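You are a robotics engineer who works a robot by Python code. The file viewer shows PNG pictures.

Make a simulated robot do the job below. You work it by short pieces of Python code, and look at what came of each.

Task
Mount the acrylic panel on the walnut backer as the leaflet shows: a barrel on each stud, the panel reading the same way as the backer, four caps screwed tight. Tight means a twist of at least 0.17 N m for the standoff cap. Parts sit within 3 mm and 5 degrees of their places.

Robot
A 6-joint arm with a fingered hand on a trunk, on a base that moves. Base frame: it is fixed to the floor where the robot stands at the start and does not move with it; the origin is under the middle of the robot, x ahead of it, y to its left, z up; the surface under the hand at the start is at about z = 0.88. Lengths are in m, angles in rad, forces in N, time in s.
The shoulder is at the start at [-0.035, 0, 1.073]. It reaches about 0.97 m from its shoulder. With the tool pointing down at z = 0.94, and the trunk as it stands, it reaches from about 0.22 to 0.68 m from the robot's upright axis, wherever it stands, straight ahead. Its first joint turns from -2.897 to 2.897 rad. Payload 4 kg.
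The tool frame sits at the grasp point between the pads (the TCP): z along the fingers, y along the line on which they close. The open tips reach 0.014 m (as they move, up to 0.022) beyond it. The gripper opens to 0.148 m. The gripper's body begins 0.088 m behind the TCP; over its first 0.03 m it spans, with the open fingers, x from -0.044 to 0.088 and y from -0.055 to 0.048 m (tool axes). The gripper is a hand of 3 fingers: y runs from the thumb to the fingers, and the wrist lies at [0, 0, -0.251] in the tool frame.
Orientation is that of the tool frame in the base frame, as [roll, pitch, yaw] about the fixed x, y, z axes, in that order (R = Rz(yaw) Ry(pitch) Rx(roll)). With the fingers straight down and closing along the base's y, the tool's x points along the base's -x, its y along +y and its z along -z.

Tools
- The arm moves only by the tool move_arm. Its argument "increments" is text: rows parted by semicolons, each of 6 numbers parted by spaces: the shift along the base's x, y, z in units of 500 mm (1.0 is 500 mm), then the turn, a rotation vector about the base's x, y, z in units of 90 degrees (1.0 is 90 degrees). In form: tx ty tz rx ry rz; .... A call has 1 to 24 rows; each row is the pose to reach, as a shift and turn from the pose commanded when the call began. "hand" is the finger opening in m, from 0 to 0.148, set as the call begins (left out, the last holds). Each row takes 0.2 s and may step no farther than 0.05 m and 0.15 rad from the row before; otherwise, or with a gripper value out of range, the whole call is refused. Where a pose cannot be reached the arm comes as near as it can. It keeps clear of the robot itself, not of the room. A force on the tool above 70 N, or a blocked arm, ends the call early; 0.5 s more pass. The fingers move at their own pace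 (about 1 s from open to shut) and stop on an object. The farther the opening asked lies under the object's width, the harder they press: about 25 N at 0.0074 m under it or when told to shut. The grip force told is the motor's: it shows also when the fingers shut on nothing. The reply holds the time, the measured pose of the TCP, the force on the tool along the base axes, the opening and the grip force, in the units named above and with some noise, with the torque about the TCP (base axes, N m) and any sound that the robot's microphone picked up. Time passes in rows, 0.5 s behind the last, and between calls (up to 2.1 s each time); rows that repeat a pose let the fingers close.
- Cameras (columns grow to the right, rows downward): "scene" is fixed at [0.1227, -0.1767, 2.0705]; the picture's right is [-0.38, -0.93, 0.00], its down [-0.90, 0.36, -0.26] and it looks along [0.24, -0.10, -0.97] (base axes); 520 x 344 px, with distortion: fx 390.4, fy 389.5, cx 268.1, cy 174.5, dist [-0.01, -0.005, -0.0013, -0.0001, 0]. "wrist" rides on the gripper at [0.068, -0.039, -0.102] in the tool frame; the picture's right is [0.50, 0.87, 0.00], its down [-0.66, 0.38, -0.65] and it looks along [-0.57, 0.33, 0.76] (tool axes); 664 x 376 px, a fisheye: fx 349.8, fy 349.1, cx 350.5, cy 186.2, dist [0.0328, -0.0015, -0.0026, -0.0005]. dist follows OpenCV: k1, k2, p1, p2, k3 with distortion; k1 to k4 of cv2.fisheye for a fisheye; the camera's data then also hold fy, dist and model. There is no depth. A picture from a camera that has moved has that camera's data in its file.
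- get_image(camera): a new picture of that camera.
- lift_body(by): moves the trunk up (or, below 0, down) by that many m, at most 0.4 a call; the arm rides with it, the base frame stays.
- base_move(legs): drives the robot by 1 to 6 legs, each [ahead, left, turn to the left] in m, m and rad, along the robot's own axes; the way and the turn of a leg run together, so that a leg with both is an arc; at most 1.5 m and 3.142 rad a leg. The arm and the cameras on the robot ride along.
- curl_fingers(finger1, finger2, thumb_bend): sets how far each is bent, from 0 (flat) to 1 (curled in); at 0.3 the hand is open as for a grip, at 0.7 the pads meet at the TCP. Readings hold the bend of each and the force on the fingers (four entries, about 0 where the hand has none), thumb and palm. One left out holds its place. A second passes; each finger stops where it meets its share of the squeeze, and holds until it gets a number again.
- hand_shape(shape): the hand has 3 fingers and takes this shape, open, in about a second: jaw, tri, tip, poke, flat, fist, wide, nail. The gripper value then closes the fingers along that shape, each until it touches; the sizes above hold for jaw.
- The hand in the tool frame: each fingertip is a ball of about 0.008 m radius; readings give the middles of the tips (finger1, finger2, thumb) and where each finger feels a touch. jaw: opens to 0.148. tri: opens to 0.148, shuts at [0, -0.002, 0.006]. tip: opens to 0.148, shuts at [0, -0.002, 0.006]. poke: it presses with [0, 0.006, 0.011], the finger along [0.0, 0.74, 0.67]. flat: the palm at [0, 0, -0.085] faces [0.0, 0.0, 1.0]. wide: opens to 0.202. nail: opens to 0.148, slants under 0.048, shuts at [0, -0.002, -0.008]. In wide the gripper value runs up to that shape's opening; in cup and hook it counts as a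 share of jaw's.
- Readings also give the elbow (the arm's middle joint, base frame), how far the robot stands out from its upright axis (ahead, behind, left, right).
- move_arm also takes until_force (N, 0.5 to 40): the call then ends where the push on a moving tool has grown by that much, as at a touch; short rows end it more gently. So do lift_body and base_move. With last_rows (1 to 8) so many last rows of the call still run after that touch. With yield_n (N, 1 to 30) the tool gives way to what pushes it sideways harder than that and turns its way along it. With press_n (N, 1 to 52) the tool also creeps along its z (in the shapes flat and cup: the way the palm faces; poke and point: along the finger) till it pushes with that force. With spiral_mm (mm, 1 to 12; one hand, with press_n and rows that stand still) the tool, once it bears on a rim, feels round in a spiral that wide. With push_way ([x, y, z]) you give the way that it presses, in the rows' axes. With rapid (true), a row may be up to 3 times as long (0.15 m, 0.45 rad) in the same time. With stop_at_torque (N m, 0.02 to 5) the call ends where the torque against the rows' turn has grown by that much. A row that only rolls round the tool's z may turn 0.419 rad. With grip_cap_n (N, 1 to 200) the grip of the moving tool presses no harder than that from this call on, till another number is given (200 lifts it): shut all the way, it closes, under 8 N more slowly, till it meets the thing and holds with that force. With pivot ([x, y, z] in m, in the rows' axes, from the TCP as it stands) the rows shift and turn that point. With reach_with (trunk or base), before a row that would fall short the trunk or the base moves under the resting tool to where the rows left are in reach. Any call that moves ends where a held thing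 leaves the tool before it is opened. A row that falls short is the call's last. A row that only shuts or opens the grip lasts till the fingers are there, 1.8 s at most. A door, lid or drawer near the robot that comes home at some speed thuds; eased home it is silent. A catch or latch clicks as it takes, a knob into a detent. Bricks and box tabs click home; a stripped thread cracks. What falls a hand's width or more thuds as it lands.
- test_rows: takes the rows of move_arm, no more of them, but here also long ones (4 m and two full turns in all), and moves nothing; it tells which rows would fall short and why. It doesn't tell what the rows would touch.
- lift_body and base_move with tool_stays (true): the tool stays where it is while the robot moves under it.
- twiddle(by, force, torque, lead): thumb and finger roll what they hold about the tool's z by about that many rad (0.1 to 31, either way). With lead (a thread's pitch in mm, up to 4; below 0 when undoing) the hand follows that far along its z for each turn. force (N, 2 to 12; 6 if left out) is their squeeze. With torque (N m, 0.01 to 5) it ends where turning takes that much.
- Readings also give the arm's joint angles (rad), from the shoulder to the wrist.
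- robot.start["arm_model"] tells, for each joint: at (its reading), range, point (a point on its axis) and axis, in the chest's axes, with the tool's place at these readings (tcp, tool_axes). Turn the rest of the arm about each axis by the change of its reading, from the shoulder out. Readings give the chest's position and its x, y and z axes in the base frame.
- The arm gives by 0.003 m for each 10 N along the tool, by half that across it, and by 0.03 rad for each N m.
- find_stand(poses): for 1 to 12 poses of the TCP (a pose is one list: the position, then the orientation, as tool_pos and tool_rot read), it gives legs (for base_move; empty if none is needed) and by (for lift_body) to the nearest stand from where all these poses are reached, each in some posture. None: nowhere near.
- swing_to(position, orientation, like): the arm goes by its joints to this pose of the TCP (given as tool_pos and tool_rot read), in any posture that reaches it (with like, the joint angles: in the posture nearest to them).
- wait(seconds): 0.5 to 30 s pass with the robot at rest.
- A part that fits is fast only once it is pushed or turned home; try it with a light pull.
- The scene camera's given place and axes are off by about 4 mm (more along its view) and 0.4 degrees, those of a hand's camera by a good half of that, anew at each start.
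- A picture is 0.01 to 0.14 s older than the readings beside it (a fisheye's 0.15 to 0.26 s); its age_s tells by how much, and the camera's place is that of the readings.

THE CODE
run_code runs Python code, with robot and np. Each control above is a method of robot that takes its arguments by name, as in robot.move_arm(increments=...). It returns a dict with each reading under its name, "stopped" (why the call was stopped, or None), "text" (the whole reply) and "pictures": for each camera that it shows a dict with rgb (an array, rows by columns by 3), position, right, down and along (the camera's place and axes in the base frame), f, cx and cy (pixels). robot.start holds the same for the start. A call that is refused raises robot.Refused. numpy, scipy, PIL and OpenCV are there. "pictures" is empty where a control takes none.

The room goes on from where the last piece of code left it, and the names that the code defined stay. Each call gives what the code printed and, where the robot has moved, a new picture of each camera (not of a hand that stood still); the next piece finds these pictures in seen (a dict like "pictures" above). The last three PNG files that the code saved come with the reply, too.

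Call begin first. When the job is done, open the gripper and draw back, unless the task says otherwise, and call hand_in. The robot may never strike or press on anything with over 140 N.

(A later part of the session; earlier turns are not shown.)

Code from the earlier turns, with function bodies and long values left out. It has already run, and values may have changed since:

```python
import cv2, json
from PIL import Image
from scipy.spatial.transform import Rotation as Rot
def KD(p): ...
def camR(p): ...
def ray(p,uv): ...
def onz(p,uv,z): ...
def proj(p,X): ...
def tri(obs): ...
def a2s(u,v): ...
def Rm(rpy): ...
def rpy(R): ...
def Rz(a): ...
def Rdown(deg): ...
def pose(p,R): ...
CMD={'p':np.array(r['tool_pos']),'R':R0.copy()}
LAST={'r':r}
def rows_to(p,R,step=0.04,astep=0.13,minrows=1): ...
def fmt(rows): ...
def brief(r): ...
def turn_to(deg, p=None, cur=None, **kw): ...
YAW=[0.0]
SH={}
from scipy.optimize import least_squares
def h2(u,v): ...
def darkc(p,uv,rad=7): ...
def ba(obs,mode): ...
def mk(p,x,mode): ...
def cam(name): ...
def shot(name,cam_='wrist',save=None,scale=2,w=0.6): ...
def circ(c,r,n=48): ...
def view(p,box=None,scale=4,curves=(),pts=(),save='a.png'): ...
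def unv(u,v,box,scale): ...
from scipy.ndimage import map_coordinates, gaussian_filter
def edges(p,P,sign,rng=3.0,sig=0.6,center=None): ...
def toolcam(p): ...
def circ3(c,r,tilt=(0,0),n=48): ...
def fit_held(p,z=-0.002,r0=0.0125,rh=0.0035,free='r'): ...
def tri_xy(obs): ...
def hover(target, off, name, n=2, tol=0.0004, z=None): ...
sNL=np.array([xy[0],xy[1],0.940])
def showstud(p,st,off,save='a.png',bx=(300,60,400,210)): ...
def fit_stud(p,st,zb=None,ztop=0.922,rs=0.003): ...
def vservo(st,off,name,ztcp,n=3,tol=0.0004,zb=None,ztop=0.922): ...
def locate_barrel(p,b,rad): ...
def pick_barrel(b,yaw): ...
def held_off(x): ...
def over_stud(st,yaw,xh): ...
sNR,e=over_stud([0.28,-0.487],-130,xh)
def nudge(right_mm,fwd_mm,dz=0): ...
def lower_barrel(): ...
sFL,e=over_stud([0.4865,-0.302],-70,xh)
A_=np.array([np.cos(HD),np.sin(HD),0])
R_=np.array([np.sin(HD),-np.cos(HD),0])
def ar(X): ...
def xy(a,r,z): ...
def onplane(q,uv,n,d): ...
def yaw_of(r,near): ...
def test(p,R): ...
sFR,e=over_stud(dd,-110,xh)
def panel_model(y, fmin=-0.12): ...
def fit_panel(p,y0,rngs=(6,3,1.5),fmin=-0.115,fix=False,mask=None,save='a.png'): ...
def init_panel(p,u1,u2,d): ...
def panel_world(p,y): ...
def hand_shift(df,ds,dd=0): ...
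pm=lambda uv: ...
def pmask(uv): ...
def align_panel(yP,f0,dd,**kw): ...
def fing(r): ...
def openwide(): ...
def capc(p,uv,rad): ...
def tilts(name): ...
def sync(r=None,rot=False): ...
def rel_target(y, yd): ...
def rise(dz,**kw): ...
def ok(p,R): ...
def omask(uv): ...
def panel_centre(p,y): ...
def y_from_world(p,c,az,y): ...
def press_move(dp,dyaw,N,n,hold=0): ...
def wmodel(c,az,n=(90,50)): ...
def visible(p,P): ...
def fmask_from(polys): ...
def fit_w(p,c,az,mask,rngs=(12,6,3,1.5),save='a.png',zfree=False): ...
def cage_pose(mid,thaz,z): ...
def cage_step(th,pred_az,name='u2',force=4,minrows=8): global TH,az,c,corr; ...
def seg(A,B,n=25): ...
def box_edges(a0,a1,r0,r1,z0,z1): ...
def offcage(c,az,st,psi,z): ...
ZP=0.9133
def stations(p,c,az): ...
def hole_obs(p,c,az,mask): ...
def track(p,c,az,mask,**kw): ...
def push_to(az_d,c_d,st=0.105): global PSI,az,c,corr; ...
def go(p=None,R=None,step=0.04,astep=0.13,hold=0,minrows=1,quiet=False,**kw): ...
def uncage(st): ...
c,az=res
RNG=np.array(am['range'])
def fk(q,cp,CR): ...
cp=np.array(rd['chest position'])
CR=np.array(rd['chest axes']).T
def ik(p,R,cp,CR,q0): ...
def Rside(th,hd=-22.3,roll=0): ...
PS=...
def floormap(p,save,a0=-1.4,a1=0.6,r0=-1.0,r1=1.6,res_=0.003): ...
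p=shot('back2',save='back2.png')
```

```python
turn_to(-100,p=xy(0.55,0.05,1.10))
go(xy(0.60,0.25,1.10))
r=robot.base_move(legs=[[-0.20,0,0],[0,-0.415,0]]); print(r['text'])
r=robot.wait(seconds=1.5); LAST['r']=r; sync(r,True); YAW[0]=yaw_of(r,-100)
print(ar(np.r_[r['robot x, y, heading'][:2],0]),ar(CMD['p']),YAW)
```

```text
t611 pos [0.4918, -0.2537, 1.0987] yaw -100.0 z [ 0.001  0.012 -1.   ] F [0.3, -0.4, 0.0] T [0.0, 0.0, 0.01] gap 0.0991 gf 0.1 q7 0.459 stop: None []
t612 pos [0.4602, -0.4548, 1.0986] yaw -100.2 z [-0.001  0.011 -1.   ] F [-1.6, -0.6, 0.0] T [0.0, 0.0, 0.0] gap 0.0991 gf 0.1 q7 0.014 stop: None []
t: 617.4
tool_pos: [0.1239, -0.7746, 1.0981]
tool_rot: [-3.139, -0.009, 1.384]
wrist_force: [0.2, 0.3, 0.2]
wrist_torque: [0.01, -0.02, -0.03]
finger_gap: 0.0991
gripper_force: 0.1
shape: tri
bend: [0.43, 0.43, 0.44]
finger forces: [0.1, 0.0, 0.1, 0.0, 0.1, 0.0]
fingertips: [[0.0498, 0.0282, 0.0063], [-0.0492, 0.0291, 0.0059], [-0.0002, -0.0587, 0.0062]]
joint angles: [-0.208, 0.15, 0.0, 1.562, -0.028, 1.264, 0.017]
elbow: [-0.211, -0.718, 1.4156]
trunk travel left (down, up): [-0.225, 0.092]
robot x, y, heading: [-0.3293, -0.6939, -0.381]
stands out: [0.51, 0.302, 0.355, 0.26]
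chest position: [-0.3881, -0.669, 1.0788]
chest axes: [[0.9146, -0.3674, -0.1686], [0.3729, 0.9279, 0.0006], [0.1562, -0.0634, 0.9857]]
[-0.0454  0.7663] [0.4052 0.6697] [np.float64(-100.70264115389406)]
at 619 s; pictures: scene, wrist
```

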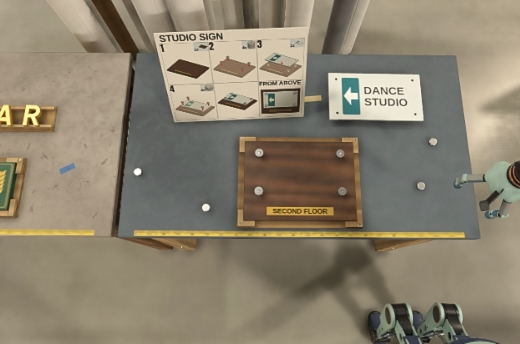

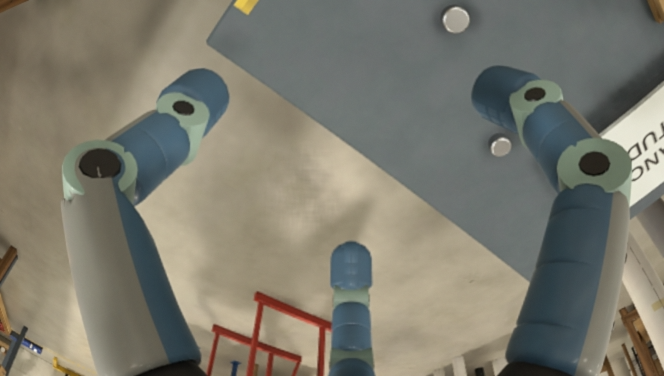

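```python
def sceneavg(name,n=4):
    ims=[]
    for i in range(n):
        p=dict(robot.get_image(camera='scene')['pictures']['scene']); ims.append(p['rgb'].astype(float))
    p['rgbf']=np.mean(ims,0); p['rgb']=np.clip(p['rgbf']+0.5,0,255).astype(np.uint8); SH[name]=p; return p
S0=sceneavg('S0',6)
view(S0,(220,55,450,235),5,save='S0.png',pts=[np.r_[s[:2],0.941] for s in (sNL,sFL,sNR,sFR)],curves=wmodel(c,az) if isinstance(wmodel(c,az),list) else ())
rd=LAST['r']; cp=np.array(rd['chest position']); CR=np.array(rd['chest axes']).T
P_=xy(0.58,0.52,1.12); R2=Rside(20)
q,e=ik(P_,R2,cp,CR,[-0.4,0.7,0,1.7,-2.5,1.0,-0.3]); print(q,e)
r=robot.swing_to(position=P_.tolist(),orientation=rpy(R2).tolist() if hasattr(rpy(R2),'tolist') else rpy(R2),like=q.tolist()); print(r['text']); LAST['r']=r
CMD['p']=P_.copy(); CMD['R']=R2.copy()
```

```text
[-0.5546  0.3045  0.      1.7978 -2.0437  0.6292 -0.8932] 2.1408152669795387e-09
t: 621.7
tool_pos: [0.3424, -0.6994, 1.1191]
tool_rot: [-1.924, 0.001, -1.96]
wrist_force: [-0.2, 0.3, -0.1]
wrist_torque: [-0.02, 0.0, -0.03]
finger_gap: 0.0991
gripper_force: 0.1
shape: tri
bend: [0.43, 0.43, 0.44]
finger forces: [0.1, 0.0, 0.0, 0.0, 0.0, 0.1]
fingertips: [[0.0498, 0.0282, 0.0063], [-0.052, 0.0287, 0.0056], [-0.0002, -0.0587, 0.0062]]
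joint angles: [-0.555, 0.307, 0.0, 1.796, -2.039, 0.627, -0.895]
elbow: [-0.1631, -0.676, 1.3918]
trunk travel left (down, up): [-0.225, 0.092]
robot x, y, heading: [-0.3292, -0.6936, -0.381]
stands out: [0.662, 0.302, 0.356, 0.26]
chest position: [-0.3878, -0.6683, 1.0771]
chest axes: [[0.9146, -0.3675, -0.1686], [0.3728, 0.9279, 0.0001], [0.1564, -0.0629, 0.9857]]
at 622 s; pictures: scene, wrist, S0.png
```

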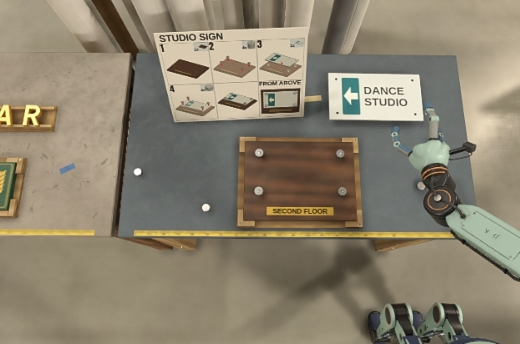

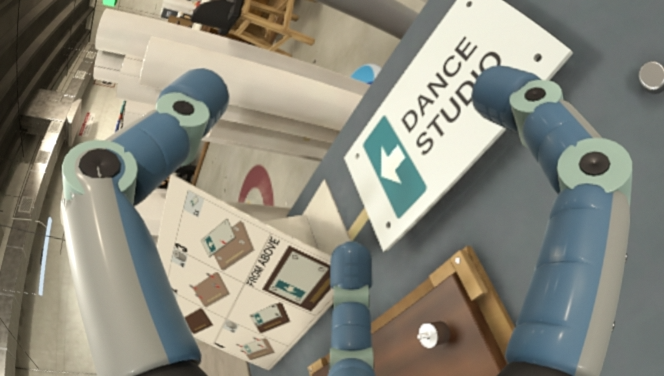

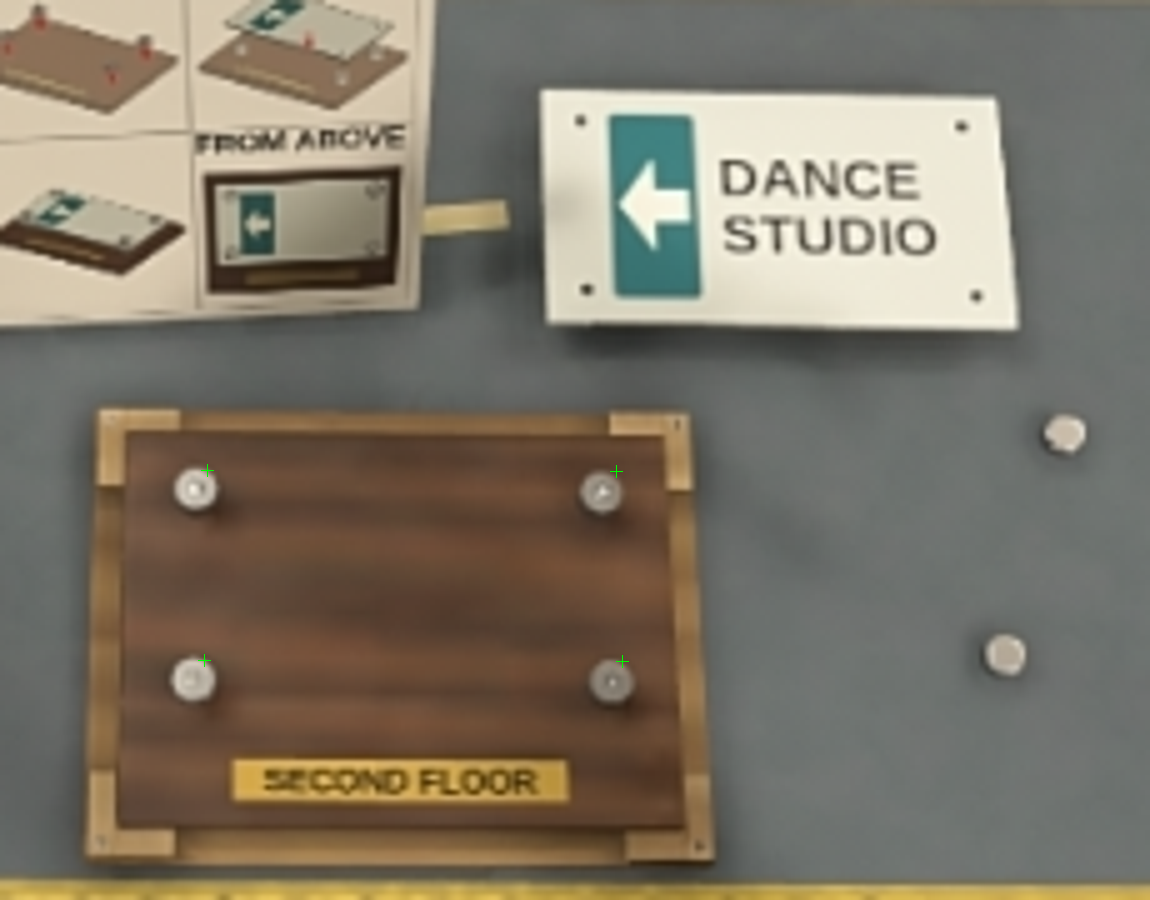

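```python
p=shot('k100')
go(hand=0.028,hold=5); p=shot('k28',save='k28.png'); print(LAST['r']['fingertips'],LAST['r']['bend'])
go(hand=0.0134,hold=5); p=shot('k13',save='k13.png'); print(LAST['r']['fingertips'],LAST['r']['bend'])
```

```text
k100 pt [ 0.3427 -0.6996  1.119 ] tp [ 0.3424 -0.6996  1.1192] pt-cmd [-0.3 -0.2 -1. ] rot err [ 0.28  0.13 -0.07] F [0.24, 0.07, -0.1]
t625 pos [0.3424, -0.6997, 1.1192] yaw 67.6 z [ 0.868 -0.356 -0.346] F [0.06, -0.09, -0.08] T [0.01, -0.04, 0.03] gap 0.0272 gf 0.0 q7 -0.892 stop: None []
k28 pt [ 0.3427 -0.6996  1.119 ] tp [ 0.3424 -0.6997  1.1192] pt-cmd [-0.3 -0.2 -1. ] rot err [ 0.31  0.12 -0.13] F [-0.1, -0.05, 0.15]
[[0.019, 0.0105, 0.006], [-0.0188, 0.0109, 0.0068], [-0.0003, -0.022, 0.0063]] [0.62, 0.62, 0.63]
t627 pos [0.3424, -0.6997, 1.1192] yaw 67.6 z [ 0.868 -0.356 -0.346] F [-0.04, -0.08, 0.04] T [-0.01, -0.01, 0.02] gap 0.0129 gf 0.0 q7 -0.892 stop: None []
k13 pt [ 0.3427 -0.6996  1.119 ] tp [ 0.3424 -0.6997  1.1192] pt-cmd [-0.3 -0.2 -1. ] rot err [ 0.31  0.12 -0.13] F [-0.07, 0.08, 0.21]
[[0.0135, 0.0076, 0.0067], [-0.0131, 0.0066, 0.0068], [0.0001, -0.0138, 0.0063]] [0.67, 0.66, 0.66]
at 628 s; pictures: scene, wrist, k28.png, k13.png
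```

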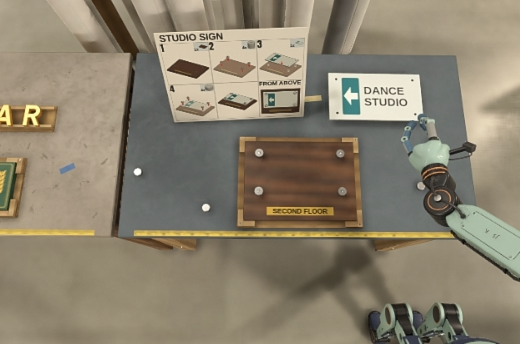

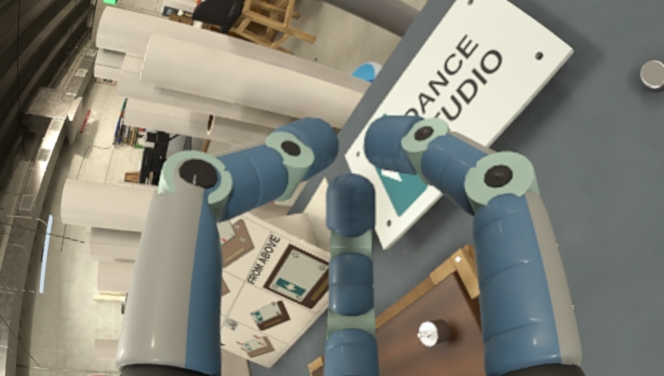

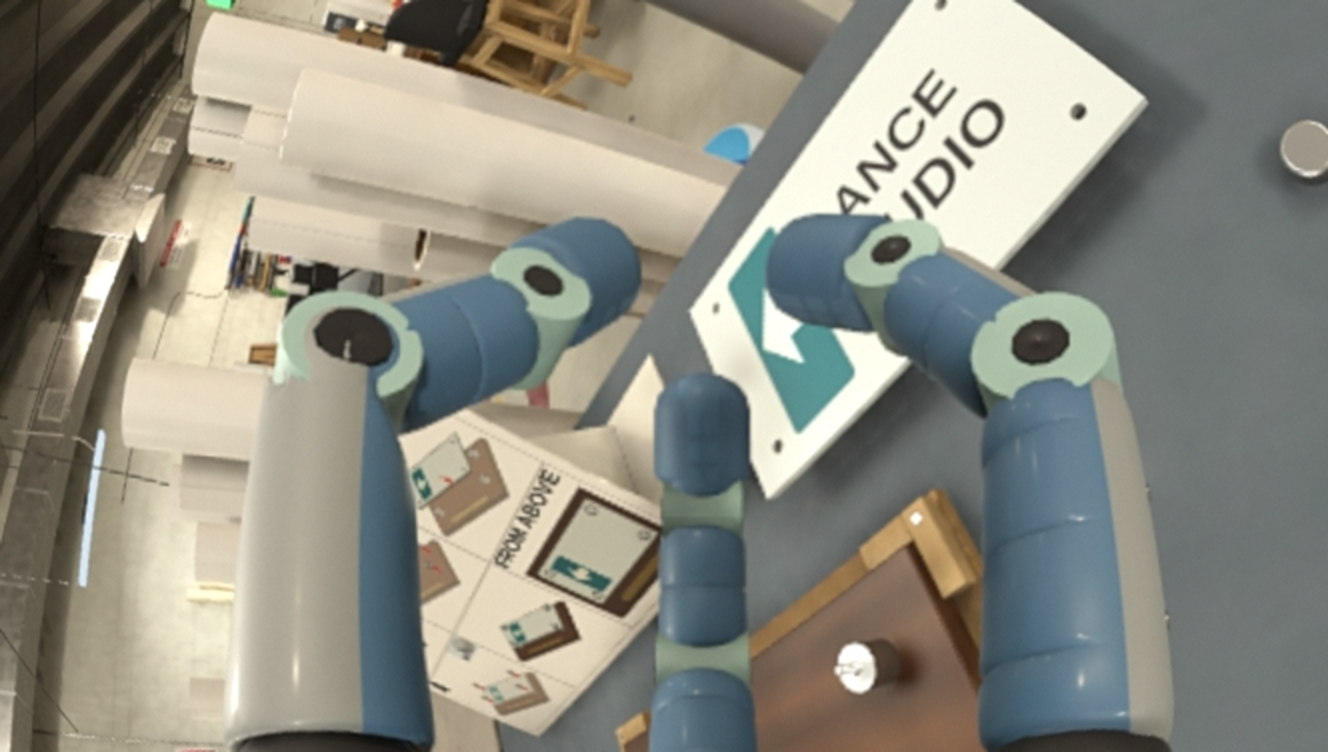

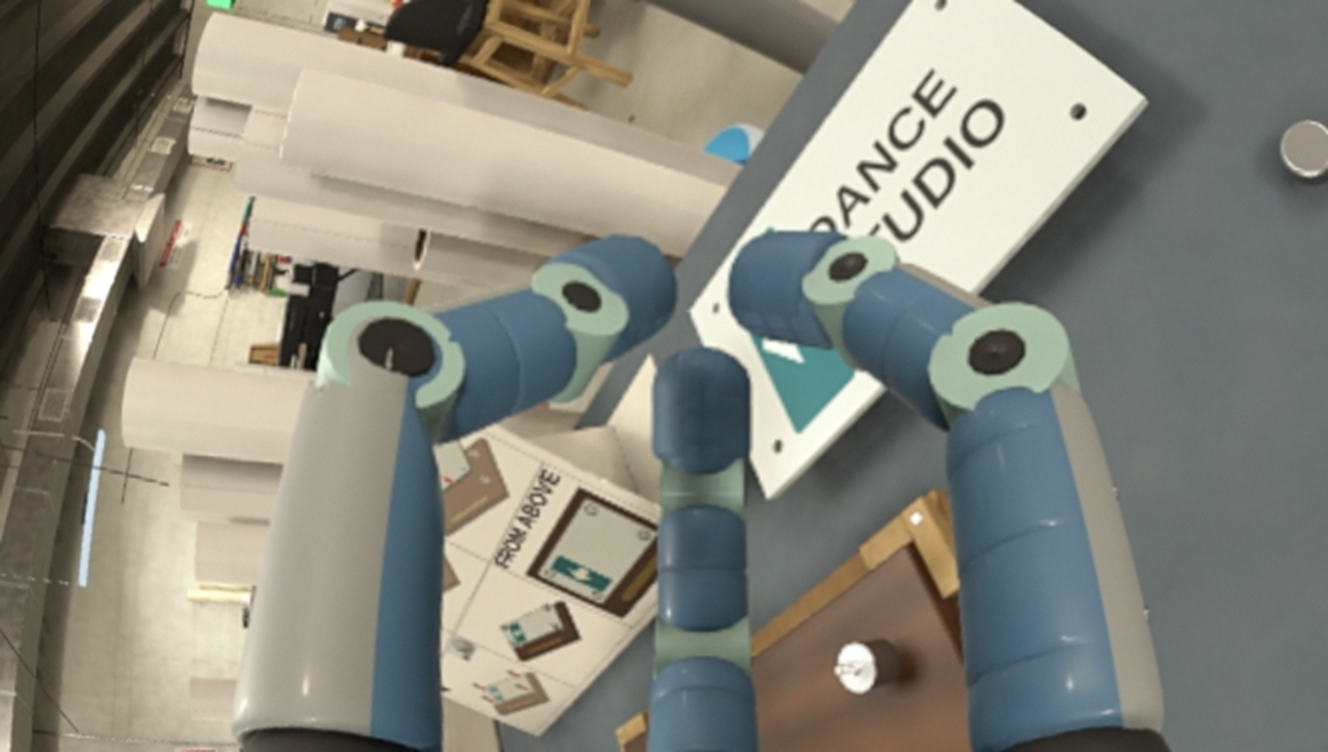

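```python
u1=np.array([0.866,0.5,0]); n1=np.array([0.5,-0.866,0])
KN={}
for nm,uvs in(('k100',[(593.7,163.7),(535,94)]),('k28',[(520.2,169.8),(445.2,123.8)]),('k13',[(498.2,175.2),(423.2,131.8)])):
    q=toolcam(SH[nm]); out=[]
    for uv,off in zip(uvs,(0.0095,0.0085)):
        X=onplane(q,np.array(uv),n1,off); out.append((X@u1,X[2]))
    tip=np.array(SH[nm]['rd']['fingertips'][0]); out.append((tip@u1,tip[2])); out=np.array(out); KN[nm]=out
    print(nm,np.round(out*1000,1).tolist(),np.round(np.linalg.norm(np.diff(out,axis=0),axis=1)*1000,1))
q=toolcam(SH['k28'])
for uv in ((487,176),(557,172),(490,360),(586,360)):
    X=onplane(q,np.array(uv,float),n1,0.0095 if uv[1]<200 else 0); print(uv,np.round([X@u1*1000,X[2]*1000],1))
for nm in('k28','k13'):
  for th in(5,10,15,18,20,22,25):
    t=np.radians(th); K=KN[nm]; h=lambda rho,z:-(0.5*rho*np.cos(t)+z*np.sin(t)); f_=lambda rho,z:(-0.5*rho*np.sin(t)+z*np.cos(t))
    h0=h(*K[2]); f0=f_(*K[2])
    print(nm,th,'rel. to tip centre: DIP',np.round([1000*(f_(*K[1])-f0),1000*(h(*K[1])-h0)],1),'PIP',np.round([1000*(f_(*K[0])-f0),1000*(h(*K[0])-h0)],1),'body bottom',np.round([1000*(f_(0.096,-0.088)-f0),1000*(h(0.096,-0.088)-h0)],1))
```

```text
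k100 [[68.6, -48.9], [69.0, -13.6], [57.2, 6.3]] [35.3 23.2]
k28 [[52.6, -41.4], [39.8, -9.0], [21.7, 6.0]] [34.9 23.4]
k13 [[47.2, -40.2], [32.2, -8.0], [15.5, 6.7]] [35.5 22.3]
(487, 176) [ 44.6 -39. ]
(557, 172) [ 60.  -46.7]
(490, 360) [ 32.5 -79.1]
(586, 360) [ 50.4 -85.4]
k28 5 rel. to tip centre: DIP [-15.7  -7.7] PIP [-48.6 -11.2] body bottom [-96.9 -28.8]
k28 10 rel. to tip centre: DIP [-16.3  -6.3] PIP [-49.4  -7. ] body bottom [-99.  -20.3]
k28 15 rel. to tip centre: DIP [-16.8  -4.8] PIP [-49.8  -2.6] body bottom [-100.4  -11.6]
k28 18 rel. to tip centre: DIP [-17.  -4.] PIP [-49.9  -0. ] body bottom [-100.9   -6.3]
k28 20 rel. to tip centre: DIP [-17.1  -3.4] PIP [-49.9   1.7] body bottom [-101.    -2.8]
k28 22 rel. to tip centre: DIP [-17.2  -2.8] PIP [-49.8   3.5] body bottom [-101.1    0.8]
k28 25 rel. to tip centre: DIP [-17.4  -1.9] PIP [-49.5   6.1] body bottom [-100.9    6.1]
k13 5 rel. to tip centre: DIP [-15.4  -7.1] PIP [-48.1 -11.7] body bottom [-97.8 -31.8]
k13 10 rel. to tip centre: DIP [-15.9  -5.7] PIP [-49.   -7.4] body bottom [-100.3  -23.2]
k13 15 rel. to tip centre: DIP [-16.4  -4.3] PIP [-49.4  -3.1] body bottom [-101.9  -14.4]
k13 18 rel. to tip centre: DIP [-16.6  -3.4] PIP [-49.5  -0.6] body bottom [-102.5   -9. ]
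k13 20 rel. to tip centre: DIP [-16.7  -2.8] PIP [-49.5   1.2] body bottom [-102.8   -5.4]
k13 22 rel. to tip centre: DIP [-16.8  -2.3] PIP [-49.4   2.9] body bottom [-102.9   -1.8]
k13 25 rel. to tip centre: DIP [-16.9  -1.4] PIP [-49.2   5.5] body bottom [-102.8    3.5]
at 628 s; pictures: none, as the robot has not moved
```

```python
def PR(x): return Rz(np.radians(247.7))@Rot.from_rotvec(np.radians(x[3:6])).as_matrix()   # columns: right, ahead, up
def model6(x,campos,n=(90,50)):
    R=PR(x); u,v,w=R.T; c=np.array(x[:3]); L=np.linspace(-0.146,0.146,n[0])[:,None]; W=np.linspace(-0.078,0.078,n[1])[:,None]
    E=[c+L*u+0.08195*v,c+L*u-0.08195*v,c+W*v+0.15*u,c+W*v-0.15*u]; inw=[-v,v,-u,u]
    E=[e-0.006*w if (campos-e[0])@i<0 else e for e,i in zip(E,inw)]
    t=np.linspace(0,2*np.pi,20,endpoint=False)[:,None]
    Hs=[c+i*0.125*u+j*0.06*v+0.004*(np.cos(t)*u+np.sin(t)*v) for i in(1,-1) for j in(1,-1)]
    return E,inw,Hs
def obs6(p,x,mask,rng,holes=True,thr=10):
    g=gaussian_filter(p.get('rgbf',p['rgb']).astype(float).mean(2),0.7); H_,W_=g.shape
    E,inw,Hs=model6(x,np.array(p['position'])); D=[]
    for k,P in enumerate(E+Hs):
        uv=proj(p,P); vis=(uv[:,0]>3)&(uv[:,0]<W_-4)&(uv[:,1]>3)&(uv[:,1]<H_-4)&((P-p['position'])@p['along']>0)
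        if k<4:
            t=np.gradient(uv,axis=0); n=np.c_[t[:,1],-t[:,0]]; n/=np.linalg.norm(n,axis=1)[:,None]
            n*=np.sign(((uv-proj(p,P+0.003*inw[k]))*n).sum(1))[:,None]
            ss=np.arange(-rng,rng+.01,0.1); Q=uv[:,None]+n[:,None]*ss[None,:,None]
            v=map_coordinates(g,[Q[...,1],Q[...,0]],order=3,mode='nearest'); d=-np.gradient(v,axis=1)*10; i=d.argmax(1); e=(uv+n*ss[i][:,None],n,d.max(1))
        else:
            e=edges(p,P,1,min(rng,2)); vis&=(rng<=3)and holes
        D.append((e,vis*(mask(e[0]) if mask else 1)*(e[2]>thr)*1.0))
    return D
def res6(p,x,D,bias=0):
    E,_,Hs=model6(x,np.array(p['position']))
    return np.concatenate([np.nan_to_num(((proj(p,P)-e[0])*e[1]).sum(1)+(bias if k<4 else 0))*w for k,(P,(e,w)) in enumerate(zip(E+Hs,D))])
def show6(p,x,box=None,scale=2,save='a.png',extra=()):
    E,_,Hs=model6(x,np.array(p['position'])); view(p,box,scale,[P[(P-p['position'])@p['along']>0] for P in E+Hs if ((P-p['position'])@p['along']>0).sum()>1]+list(extra),save=save)
def pr6(x,tag=''): print(tag,'a,r',ar(x[:3]),'z %.4f'%x[2],'far-up %.2f roll(right-down) %.2f yaw %.2f'%tuple(x[3:6]))
def fit6(ps,x0,masks,rngs=(10,5,3,1.5),sig=(0.02,0.02,0.02,10,10,10),holes=None,tag=''):
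    x0=np.array(x0,float); x=x0.copy(); holes=holes or [p['model']=='fisheye' for p in ps]
    for rng in rngs:
        Ds=[obs6(p,x,m,rng if p['model']=='fisheye' else max(1.5,rng/2),h) for p,m,h in zip(ps,masks,holes)]
        f=lambda x:np.r_[np.concatenate([res6(p,x,D,p.get('bias',0)) for p,D in zip(ps,Ds)]),(x-x0)/np.array(sig)*0.3]
        so=least_squares(f,x,loss='soft_l1',f_scale=0.3,x_scale=[1e-3]*3+[.3]*3); x=so.x
    cnt=[[int(w.sum()) for e,w in D] for D in Ds]; pr6(x,tag); print('    pts',cnt,'rms %.2f'%np.sqrt((so.fun**2).sum()/max(1,np.sum(cnt))))
    return x
def fingmask(rd,which=(0,1,2),pad=0.002):
    # capsules of the fingers in the picture
    q=toolcam(SH['k28']); im=np.zeros((376,664),np.uint8)
    rh=[KN[k][2][0] for k in('k13','k28','k100')]
    for i in which:
        tip=np.array(rd['fingertips'][i]); rho=np.hypot(*tip[:2]); u=np.r_[tip[:2]/rho,0]
        J=[np.array([np.interp(rho,rh,[KN[k][j][m] for k in('k13','k28','k100')]) for m in(0,1)]) for j in(0,1)]
        P=[u*0.036+[0,0,-0.10],u*J[0][0]+[0,0,J[0][1]],u*J[1][0]+[0,0,J[1][1]],tip]
        for A,B in zip(P[:-1],P[1:]):
            for t in np.linspace(0,1,12):
                X=A+(B-A)*t; uv=proj(q,X); cv2.circle(im,(int(uv[0]),int(uv[1])),int(355*(0.0105+pad)/np.linalg.norm(X-q['position'])),1,-1)
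    return lambda uv:im[np.clip(np.nan_to_num(uv[:,1]).astype(int),0,375),np.clip(np.nan_to_num(uv[:,0]).astype(int),0,663)]==0
XP=np.r_[c[:2],ZP,0,0,az-247.7]; pr6(XP,'before')
p=cam('k28'); X1=fit6([p],XP,[fingmask(p['rd'])]); show6(p,X1)
# scene camera
ST=np.array([np.r_[s[:2],0] for s in (sNL,sFL,sNR,sFR)])
def scam(p,y):
    q=dict(p); q['position']=np.array(p['position'])+y[:3]; R=Rot.from_rotvec(y[3:6]).as_matrix()@camR(p); q['right'],q['down'],q['along']=R.T; q['bias']=y[6]; return q
ys=np.zeros(7)
bc=np.array([[195.5,489],[193.5,679],[601,491.5],[611,681]])/5+[220,55]-0.4; BP=ST[[1,0,3,2]]+[0,0,0.926]
ys[:6]=least_squares(lambda y:np.r_[(proj(scam(S0,np.r_[y,0]),BP)-bc).ravel(),y[:3]/0.005*0.3,y[3:]/0.007*0.3],np.zeros(6),x_scale=1e-3).x
for rng in(3,2,1.5):
    q=scam(S0,ys); D=obs6(q,XP,None,rng,False)
    EB=[edges(q,circ3(b,0.0125,n=24),-1,1.5) for b in BP]
    def f(y):
        q=scam(S0,y); return np.r_[res6(q,XP,D,y[6])*0.3,(proj(q,BP)-bc).ravel()*1.5,y[:3]/0.005*0.3,y[3:6]/0.007*0.3]
    so=least_squares(f,ys,x_scale=1e-3); ys=so.x
print(ys,proj(scam(S0,ys),BP)-bc)
q=scam(S0,ys); show6(q,XP,(220,55,450,235),5,'b.png',[circ3(b,0.0125,n=24) for b in BP])
X2=fit6([q],XP,[None])
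```

```text
before a,r [0.7607 0.4741] z 0.9133 far-up 0.00 roll(right-down) 0.00 yaw -0.24
 a,r [0.7606 0.4748] z 0.9131 far-up 0.22 roll(right-down) -0.01 yaw -0.44
    pts [[79, 63, 27, 15, 6, 20, 20, 20]] rms 0.27
[ 0.0054  0.0046 -0.008  -0.0118 -0.0014 -0.0044 -0.0107] [[-0.0567  0.1348]
 [-0.0583  0.0252]
 [ 0.1006 -0.1684]
 [-0.5865 -0.2977]]
 a,r [0.7604 0.473 ] z 0.9146 far-up -0.69 roll(right-down) -0.56 yaw -1.18
    pts [[90, 90, 50, 50, 0, 0, 0, 0]] rms 0.11
at 628 s; pictures: a.png, b.png
```

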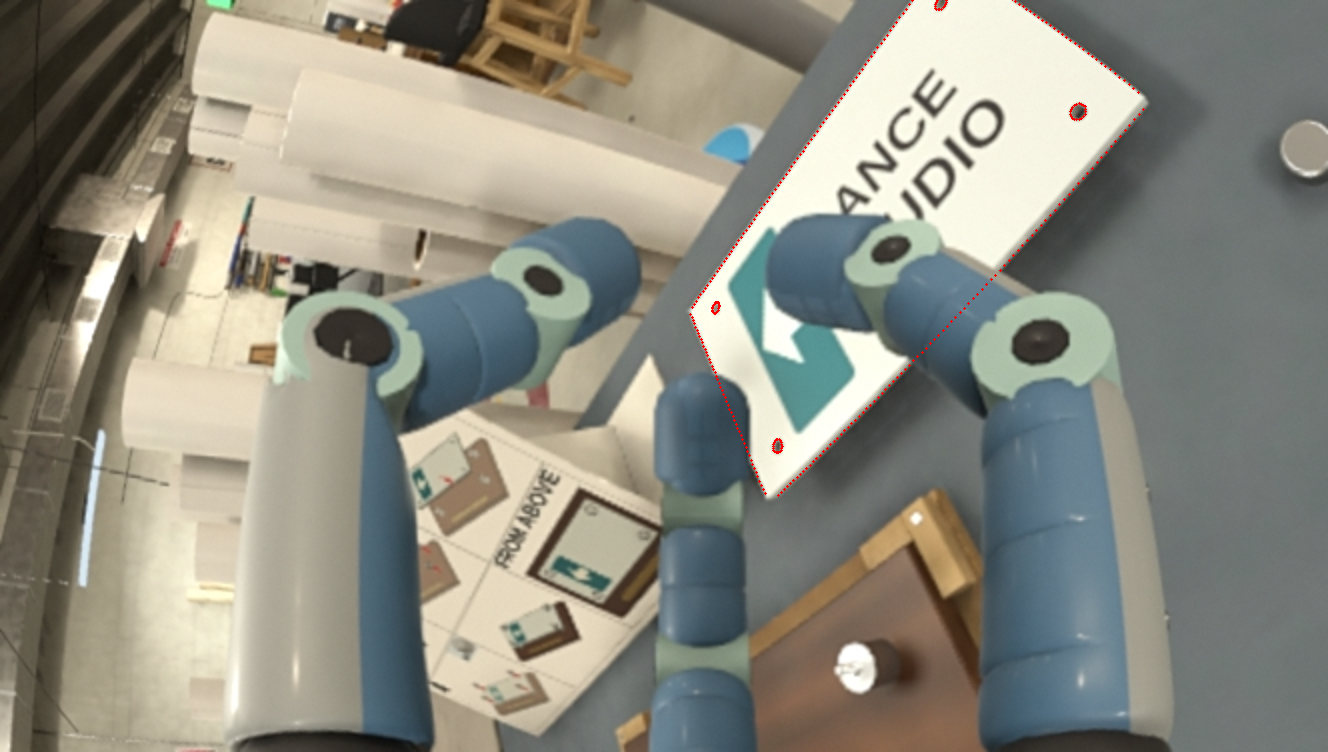

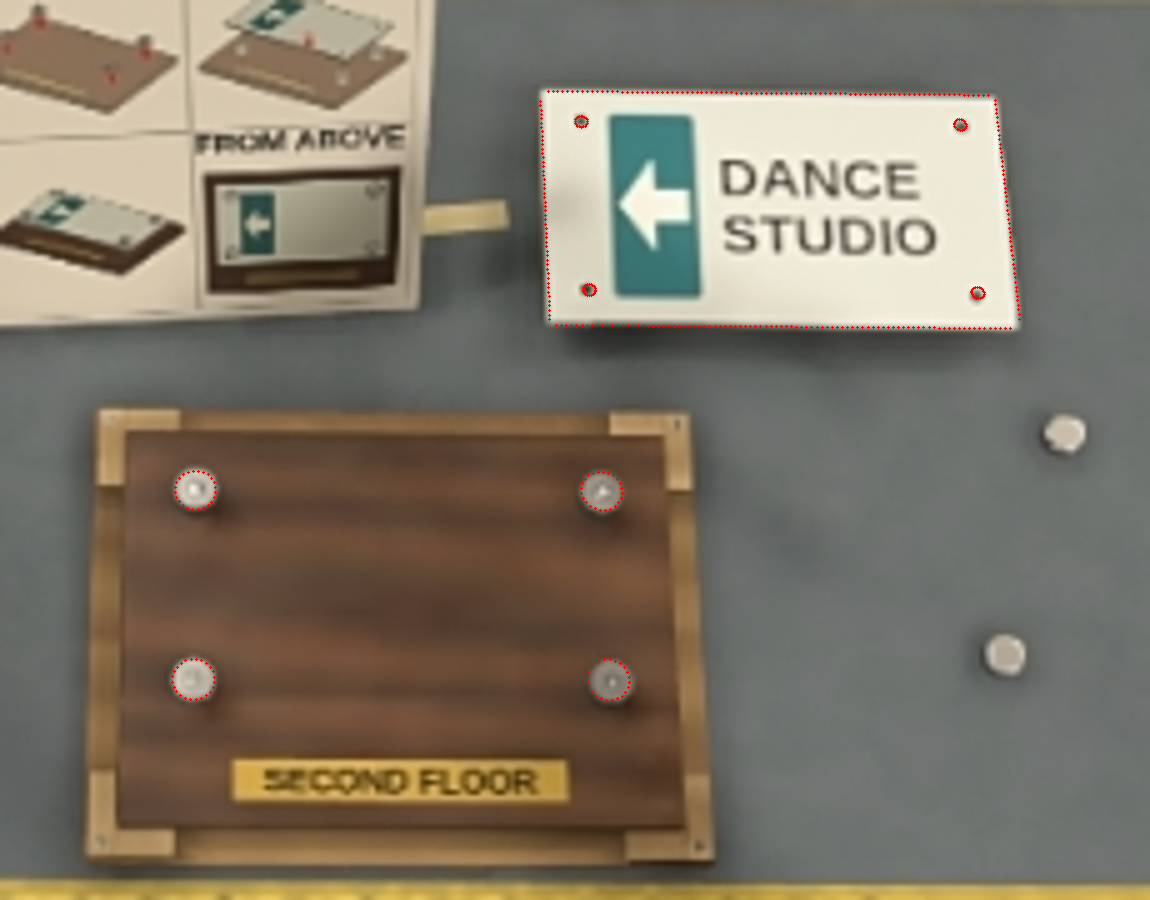

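```python
XP=np.r_[(XP[:3]+X1[:3])/2,0,0,-0.33]; HD=-22.3+XP[5]
def at_panel(x,v,u=0,z=None):
    R=PR(np.r_[x[:3],0,0,x[5]]); P=np.array(x[:3])+R@[u,v,0]
    if z is not None: P[2]=z
    return P
go(hand=0.028,hold=2,quiet=True)
P_=at_panel(XP,-0.106,z=0.965); R2=Rside(15,HD)
print(ok(P_,R2)); go(P_,R2,step=0.025)
p=shot('s1'); X1=fit6([p],XP,[fingmask(p['rd'])]); show6(p,X1)
print(LAST['r']['joint angles'])
view(sceneavg('S1',1),(300,55,520,280),4,save='b.png');
```

```text
True
t631 pos [0.4305, -0.6827, 0.9642] yaw 67.2 z [ 0.89  -0.374 -0.261] F [-0.6, 0.0, 0.2] T [0.0, 0.01, -0.01] gap 0.0279 gf 0.0 q7 -0.588 stop: None []
s1 pt [ 0.4308 -0.6825  0.9639] tp [ 0.4303 -0.6826  0.9644] pt-cmd [ 1.1  1.6 -1.1] rot err [-0.1   0.16 -0.16] F [0.45, 0.13, 0.02]
 a,r [0.7607 0.4739] z 0.9134 far-up 0.20 roll(right-down) -0.04 yaw -0.33
    pts [[35, 40, 0, 41, 0, 0, 0, 20]] rms 0.16
[-0.539, 0.778, 0.0, 1.511, -2.318, 0.798, -0.586]
at 632 s; pictures: scene, wrist, a.png, b.png
```

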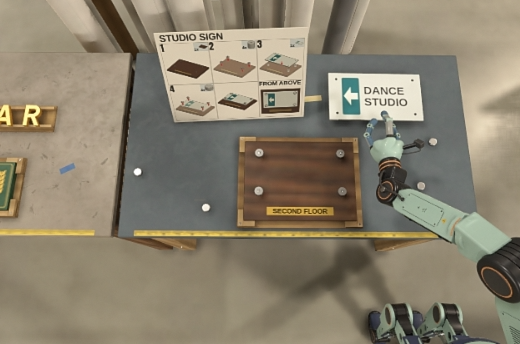

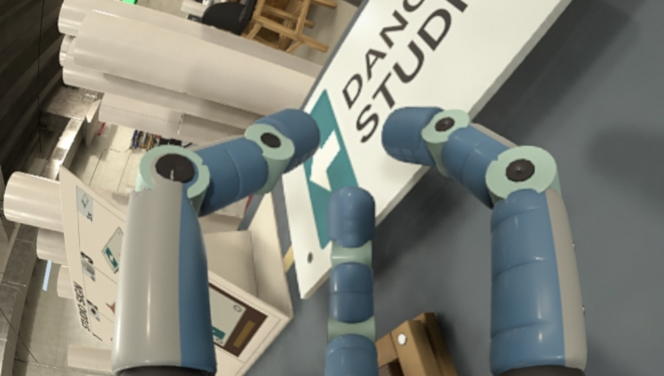

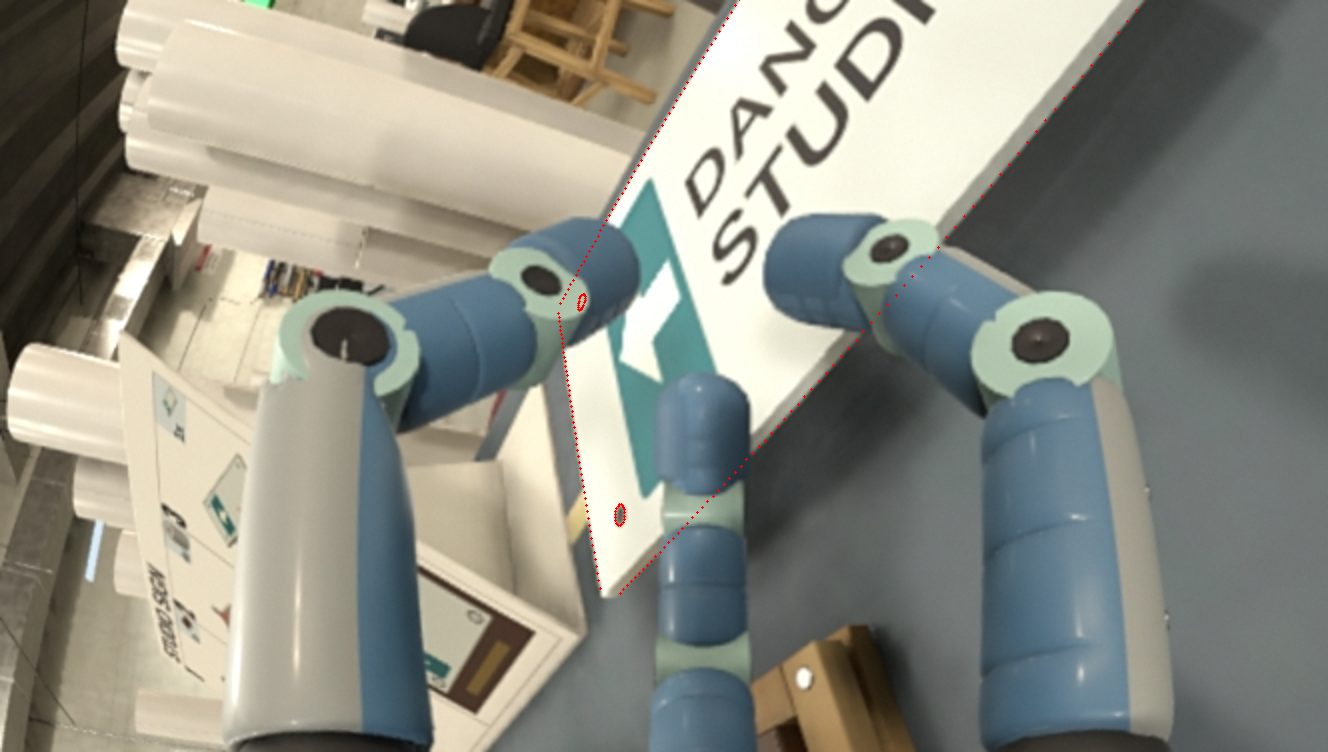

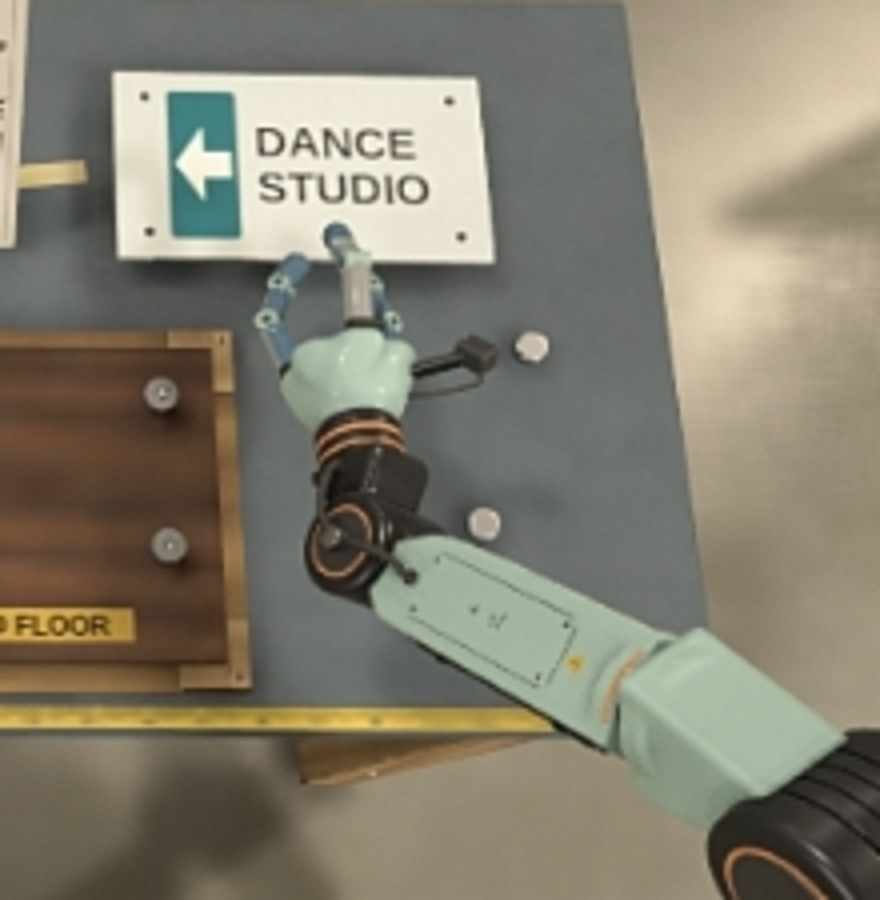

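```python
go(at_panel(XP,-0.106,z=0.925),step=0.01)
r=go(at_panel(XP,-0.106,z=0.898),step=0.002,until_force=2.5); print(r['text'])
zt=r['tool_pos'][2]
go(at_panel(XP,-0.106,z=0.9090),Rside(15,HD),step=0.003)
p=shot('s2'); X1=fit6([p],XP,[fingmask(p['rd'])],sig=(.003,.003,.01,1,1,1)); show6(p,X1)
print('tips world',[np.round(np.r_[ar(p['pt']+p['Rt']@t),(p['pt']+p['Rt']@t)[2]],4) for t in np.array(p['rd']['fingertips'])])
```

```text
t633 pos [0.4307, -0.6836, 0.9261] yaw 67.2 z [ 0.89  -0.374 -0.261] F [-0.7, 0.5, -0.1] T [-0.02, 0.03, -0.02] gap 0.0279 gf 0.1 q7 -0.527 stop: None []
t636 pos [0.4311, -0.6842, 0.9047] yaw 67.2 z [ 0.89  -0.374 -0.26 ] F [0.1, 0.3, 1.5] T [0.01, 0.02, -0.02] gap 0.0283 gf 0.0 q7 -0.499 stop: stopped in row 13: the force on the tool changed by as much as was asked; the commanded pose now lies on the row's line, as far along as the tool got []
t: 635.9
tool_pos: [0.4311, -0.6842, 0.9047]
tool_rot: [-1.834, -0.002, -1.968]
wrist_force: [0.1, 0.3, 1.5]
wrist_torque: [0.01, 0.02, -0.02]
finger_gap: 0.0283
gripper_force: 0.0
shape: tri
bend: [0.63, 0.63, 0.62]
finger forces: [0.7, 0.7, 0.0, 0.0, 0.0, 0.1]
fingertips: [[0.0188, 0.0095, 0.0046], [-0.0188, 0.01, 0.0056], [-0.0002, -0.0226, 0.0067]]
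touch: [[0.0325, 0.0268, -0.0064], [-0.033, 0.027, -0.0075], -]
joint angles: [-0.529, 0.897, 0.0, 1.477, -2.386, 0.85, -0.499]
elbow: [-0.0175, -0.6456, 1.2293]
joints allow a turn about the tool's z of: [3.491, -2.443]
trunk travel left (down, up): [-0.225, 0.092]
robot x, y, heading: [-0.3292, -0.6935, -0.381]
stands out: [0.724, 0.302, 0.356, 0.26]
chest position: [-0.3879, -0.6682, 1.0771]
chest axes: [[0.9146, -0.3675, -0.1685], [0.3729, 0.9279, 0.0], [0.1563, -0.0629, 0.9857]]
stopped in row 13: the force on the tool changed by as much as was asked; the commanded pose now lies on the row's line, as far along as the tool got
t637 pos [0.4279, -0.6837, 0.9082] yaw 67.2 z [ 0.89  -0.374 -0.26 ] F [-0.5, 0.2, 0.8] T [0.01, 0.01, -0.02] gap 0.0288 gf 0.0 q7 -0.497 stop: None []
s2 pt [ 0.4275 -0.6836  0.908 ] tp [ 0.4281 -0.6836  0.9085] pt-cmd [-2.2  0.5 -1. ] rot err [-0.06  0.15 -0.14] F [0.23, 0.35, -0.12]
 a,r [0.7625 0.47  ] z 0.9125 far-up 0.57 roll(right-down) 0.12 yaw -0.11
    pts [[32, 61, 0, 14, 0, 0, 0, 20]] rms 0.19
tips world [array([0.6548, 0.4927, 0.8954]), array([0.6557, 0.4545, 0.895 ]), array([0.6649, 0.4736, 0.9281])]
at 637 s; pictures: scene, wrist, a.png
```

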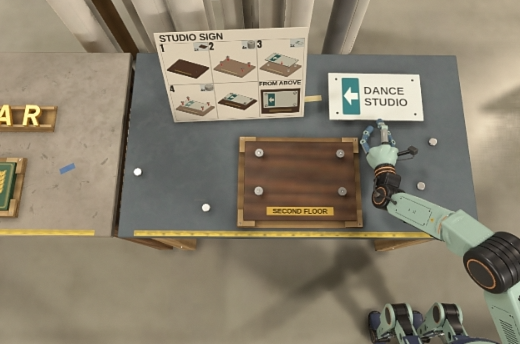

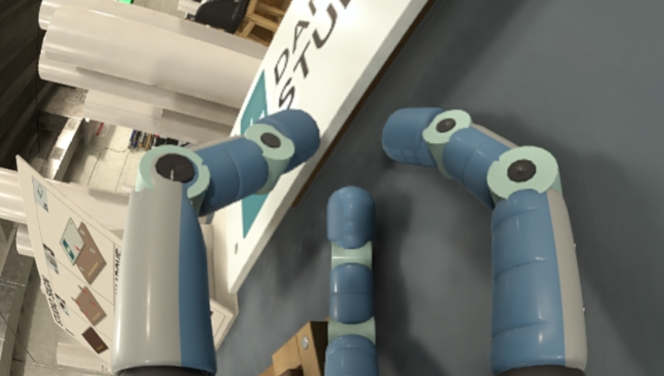

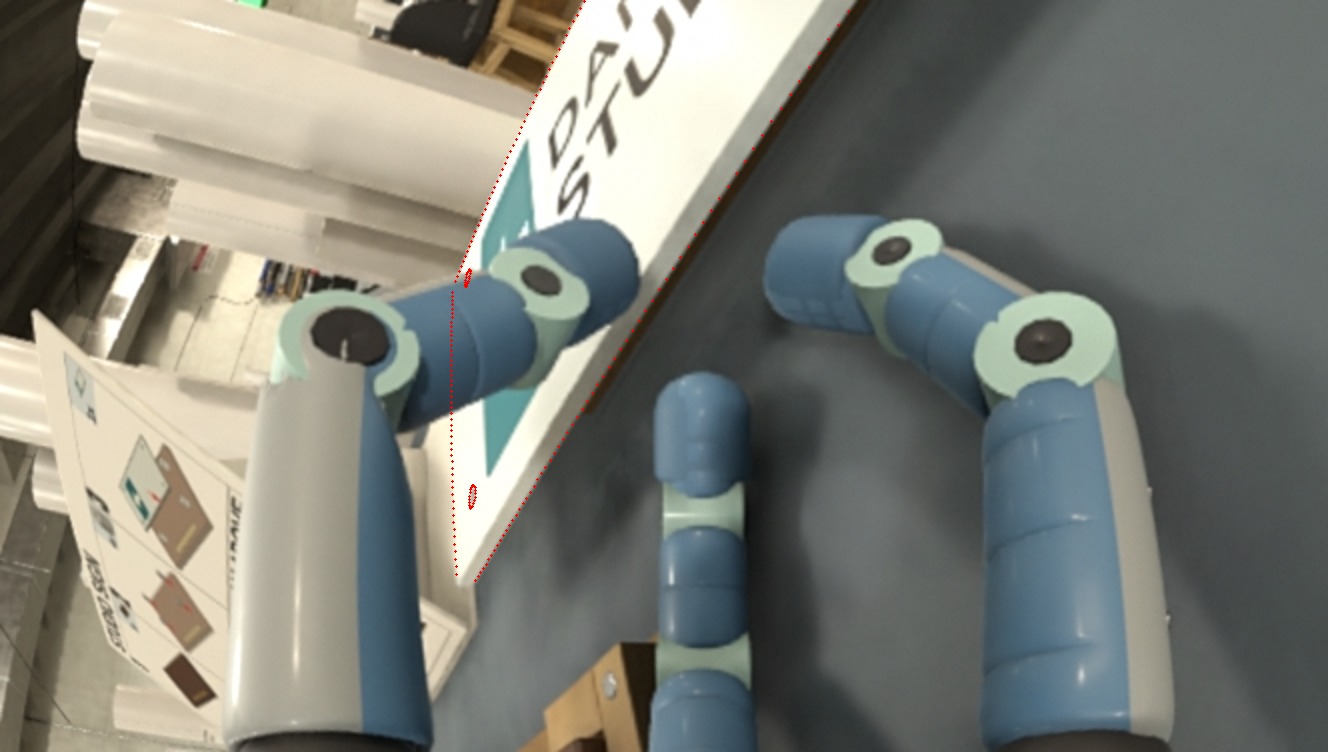

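```python
r=go(at_panel(XP,-0.062,z=0.9098),step=0.003,until_force=2.5); fing(r)
if not r['stopped'] and max(r['finger forces'])<0.6:
    r=go(at_panel(XP,-0.035,z=0.9098),step=0.002,until_force=2.5); fing(r)
p=shot('s3'); X1=fit6([p],XP,[fingmask(p['rd'])],rngs=(5,3,1.5),sig=(.003,.003,.01,1,1,1)); show6(p,X1)
print('tips world',[np.round(np.r_[ar(p['pt']+p['Rt']@t),(p['pt']+p['Rt']@t)[2]],4) for t in np.array(p['rd']['fingertips'])]); fing(p['rd'])
```

```text
t641 pos [0.468, -0.7018, 0.9071] yaw 67.1 z [ 0.889 -0.376 -0.262] F [0.4, 0.2, 0.2] T [-0.01, -0.03, 0.03] gap 0.0288 gf 0.1 q7 -0.578 stop: None []
 bend [0.63, 0.63, 0.62] ff [0.0, 0.0, 0.0, 0.0, 0.0, 0.0] F [0.4, 0.2, 0.2] tips [[0.019, 0.0116, 0.0058], [-0.0192, 0.0118, 0.0063], [-0.0002, -0.0226, 0.0067]] touch None None
t644 pos [0.4939, -0.711, 0.9096] yaw 67.1 z [ 0.889 -0.376 -0.262] F [-0.5, 0.8, 1.0] T [-0.02, 0.01, 0.01] gap 0.0288 gf 0.0 q7 -0.649 stop: None []
 bend [0.63, 0.63, 0.62] ff [0.0, 0.0, 0.0, 0.0, 0.0, 0.0] F [-0.5, 0.8, 1.0] tips [[0.019, 0.0116, 0.0058], [-0.0192, 0.0118, 0.0063], [-0.0002, -0.0226, 0.0067]] touch None None
s3 pt [ 0.4941 -0.7108  0.9096] tp [ 0.4937 -0.7109  0.9097] pt-cmd [-1.1  0.6 -0.2] rot err [-0.1   0.08 -0.09] F [-0.09, 0.19, 0.21]
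 a,r [0.7618 0.4694] z 0.9131 far-up 0.66 roll(right-down) -0.27 yaw -0.42
    pts [[24, 44, 0, 27, 0, 0, 5, 20]] rms 0.40
tips world [array([0.7268, 0.493 , 0.8969]), array([0.7277, 0.4548, 0.8965]), array([0.7368, 0.4738, 0.9297])]
 bend [0.63, 0.63, 0.62] ff [0.1, 0.0, 0.0, 0.0, 0.0, 0.0] F [-0.09, 0.19, 0.21] tips [[0.019, 0.0116, 0.0058], [-0.0192, 0.0118, 0.0063], [-0.0002, -0.0226, 0.0067]] touch None None
at 644 s; pictures: scene, wrist, a.png
```

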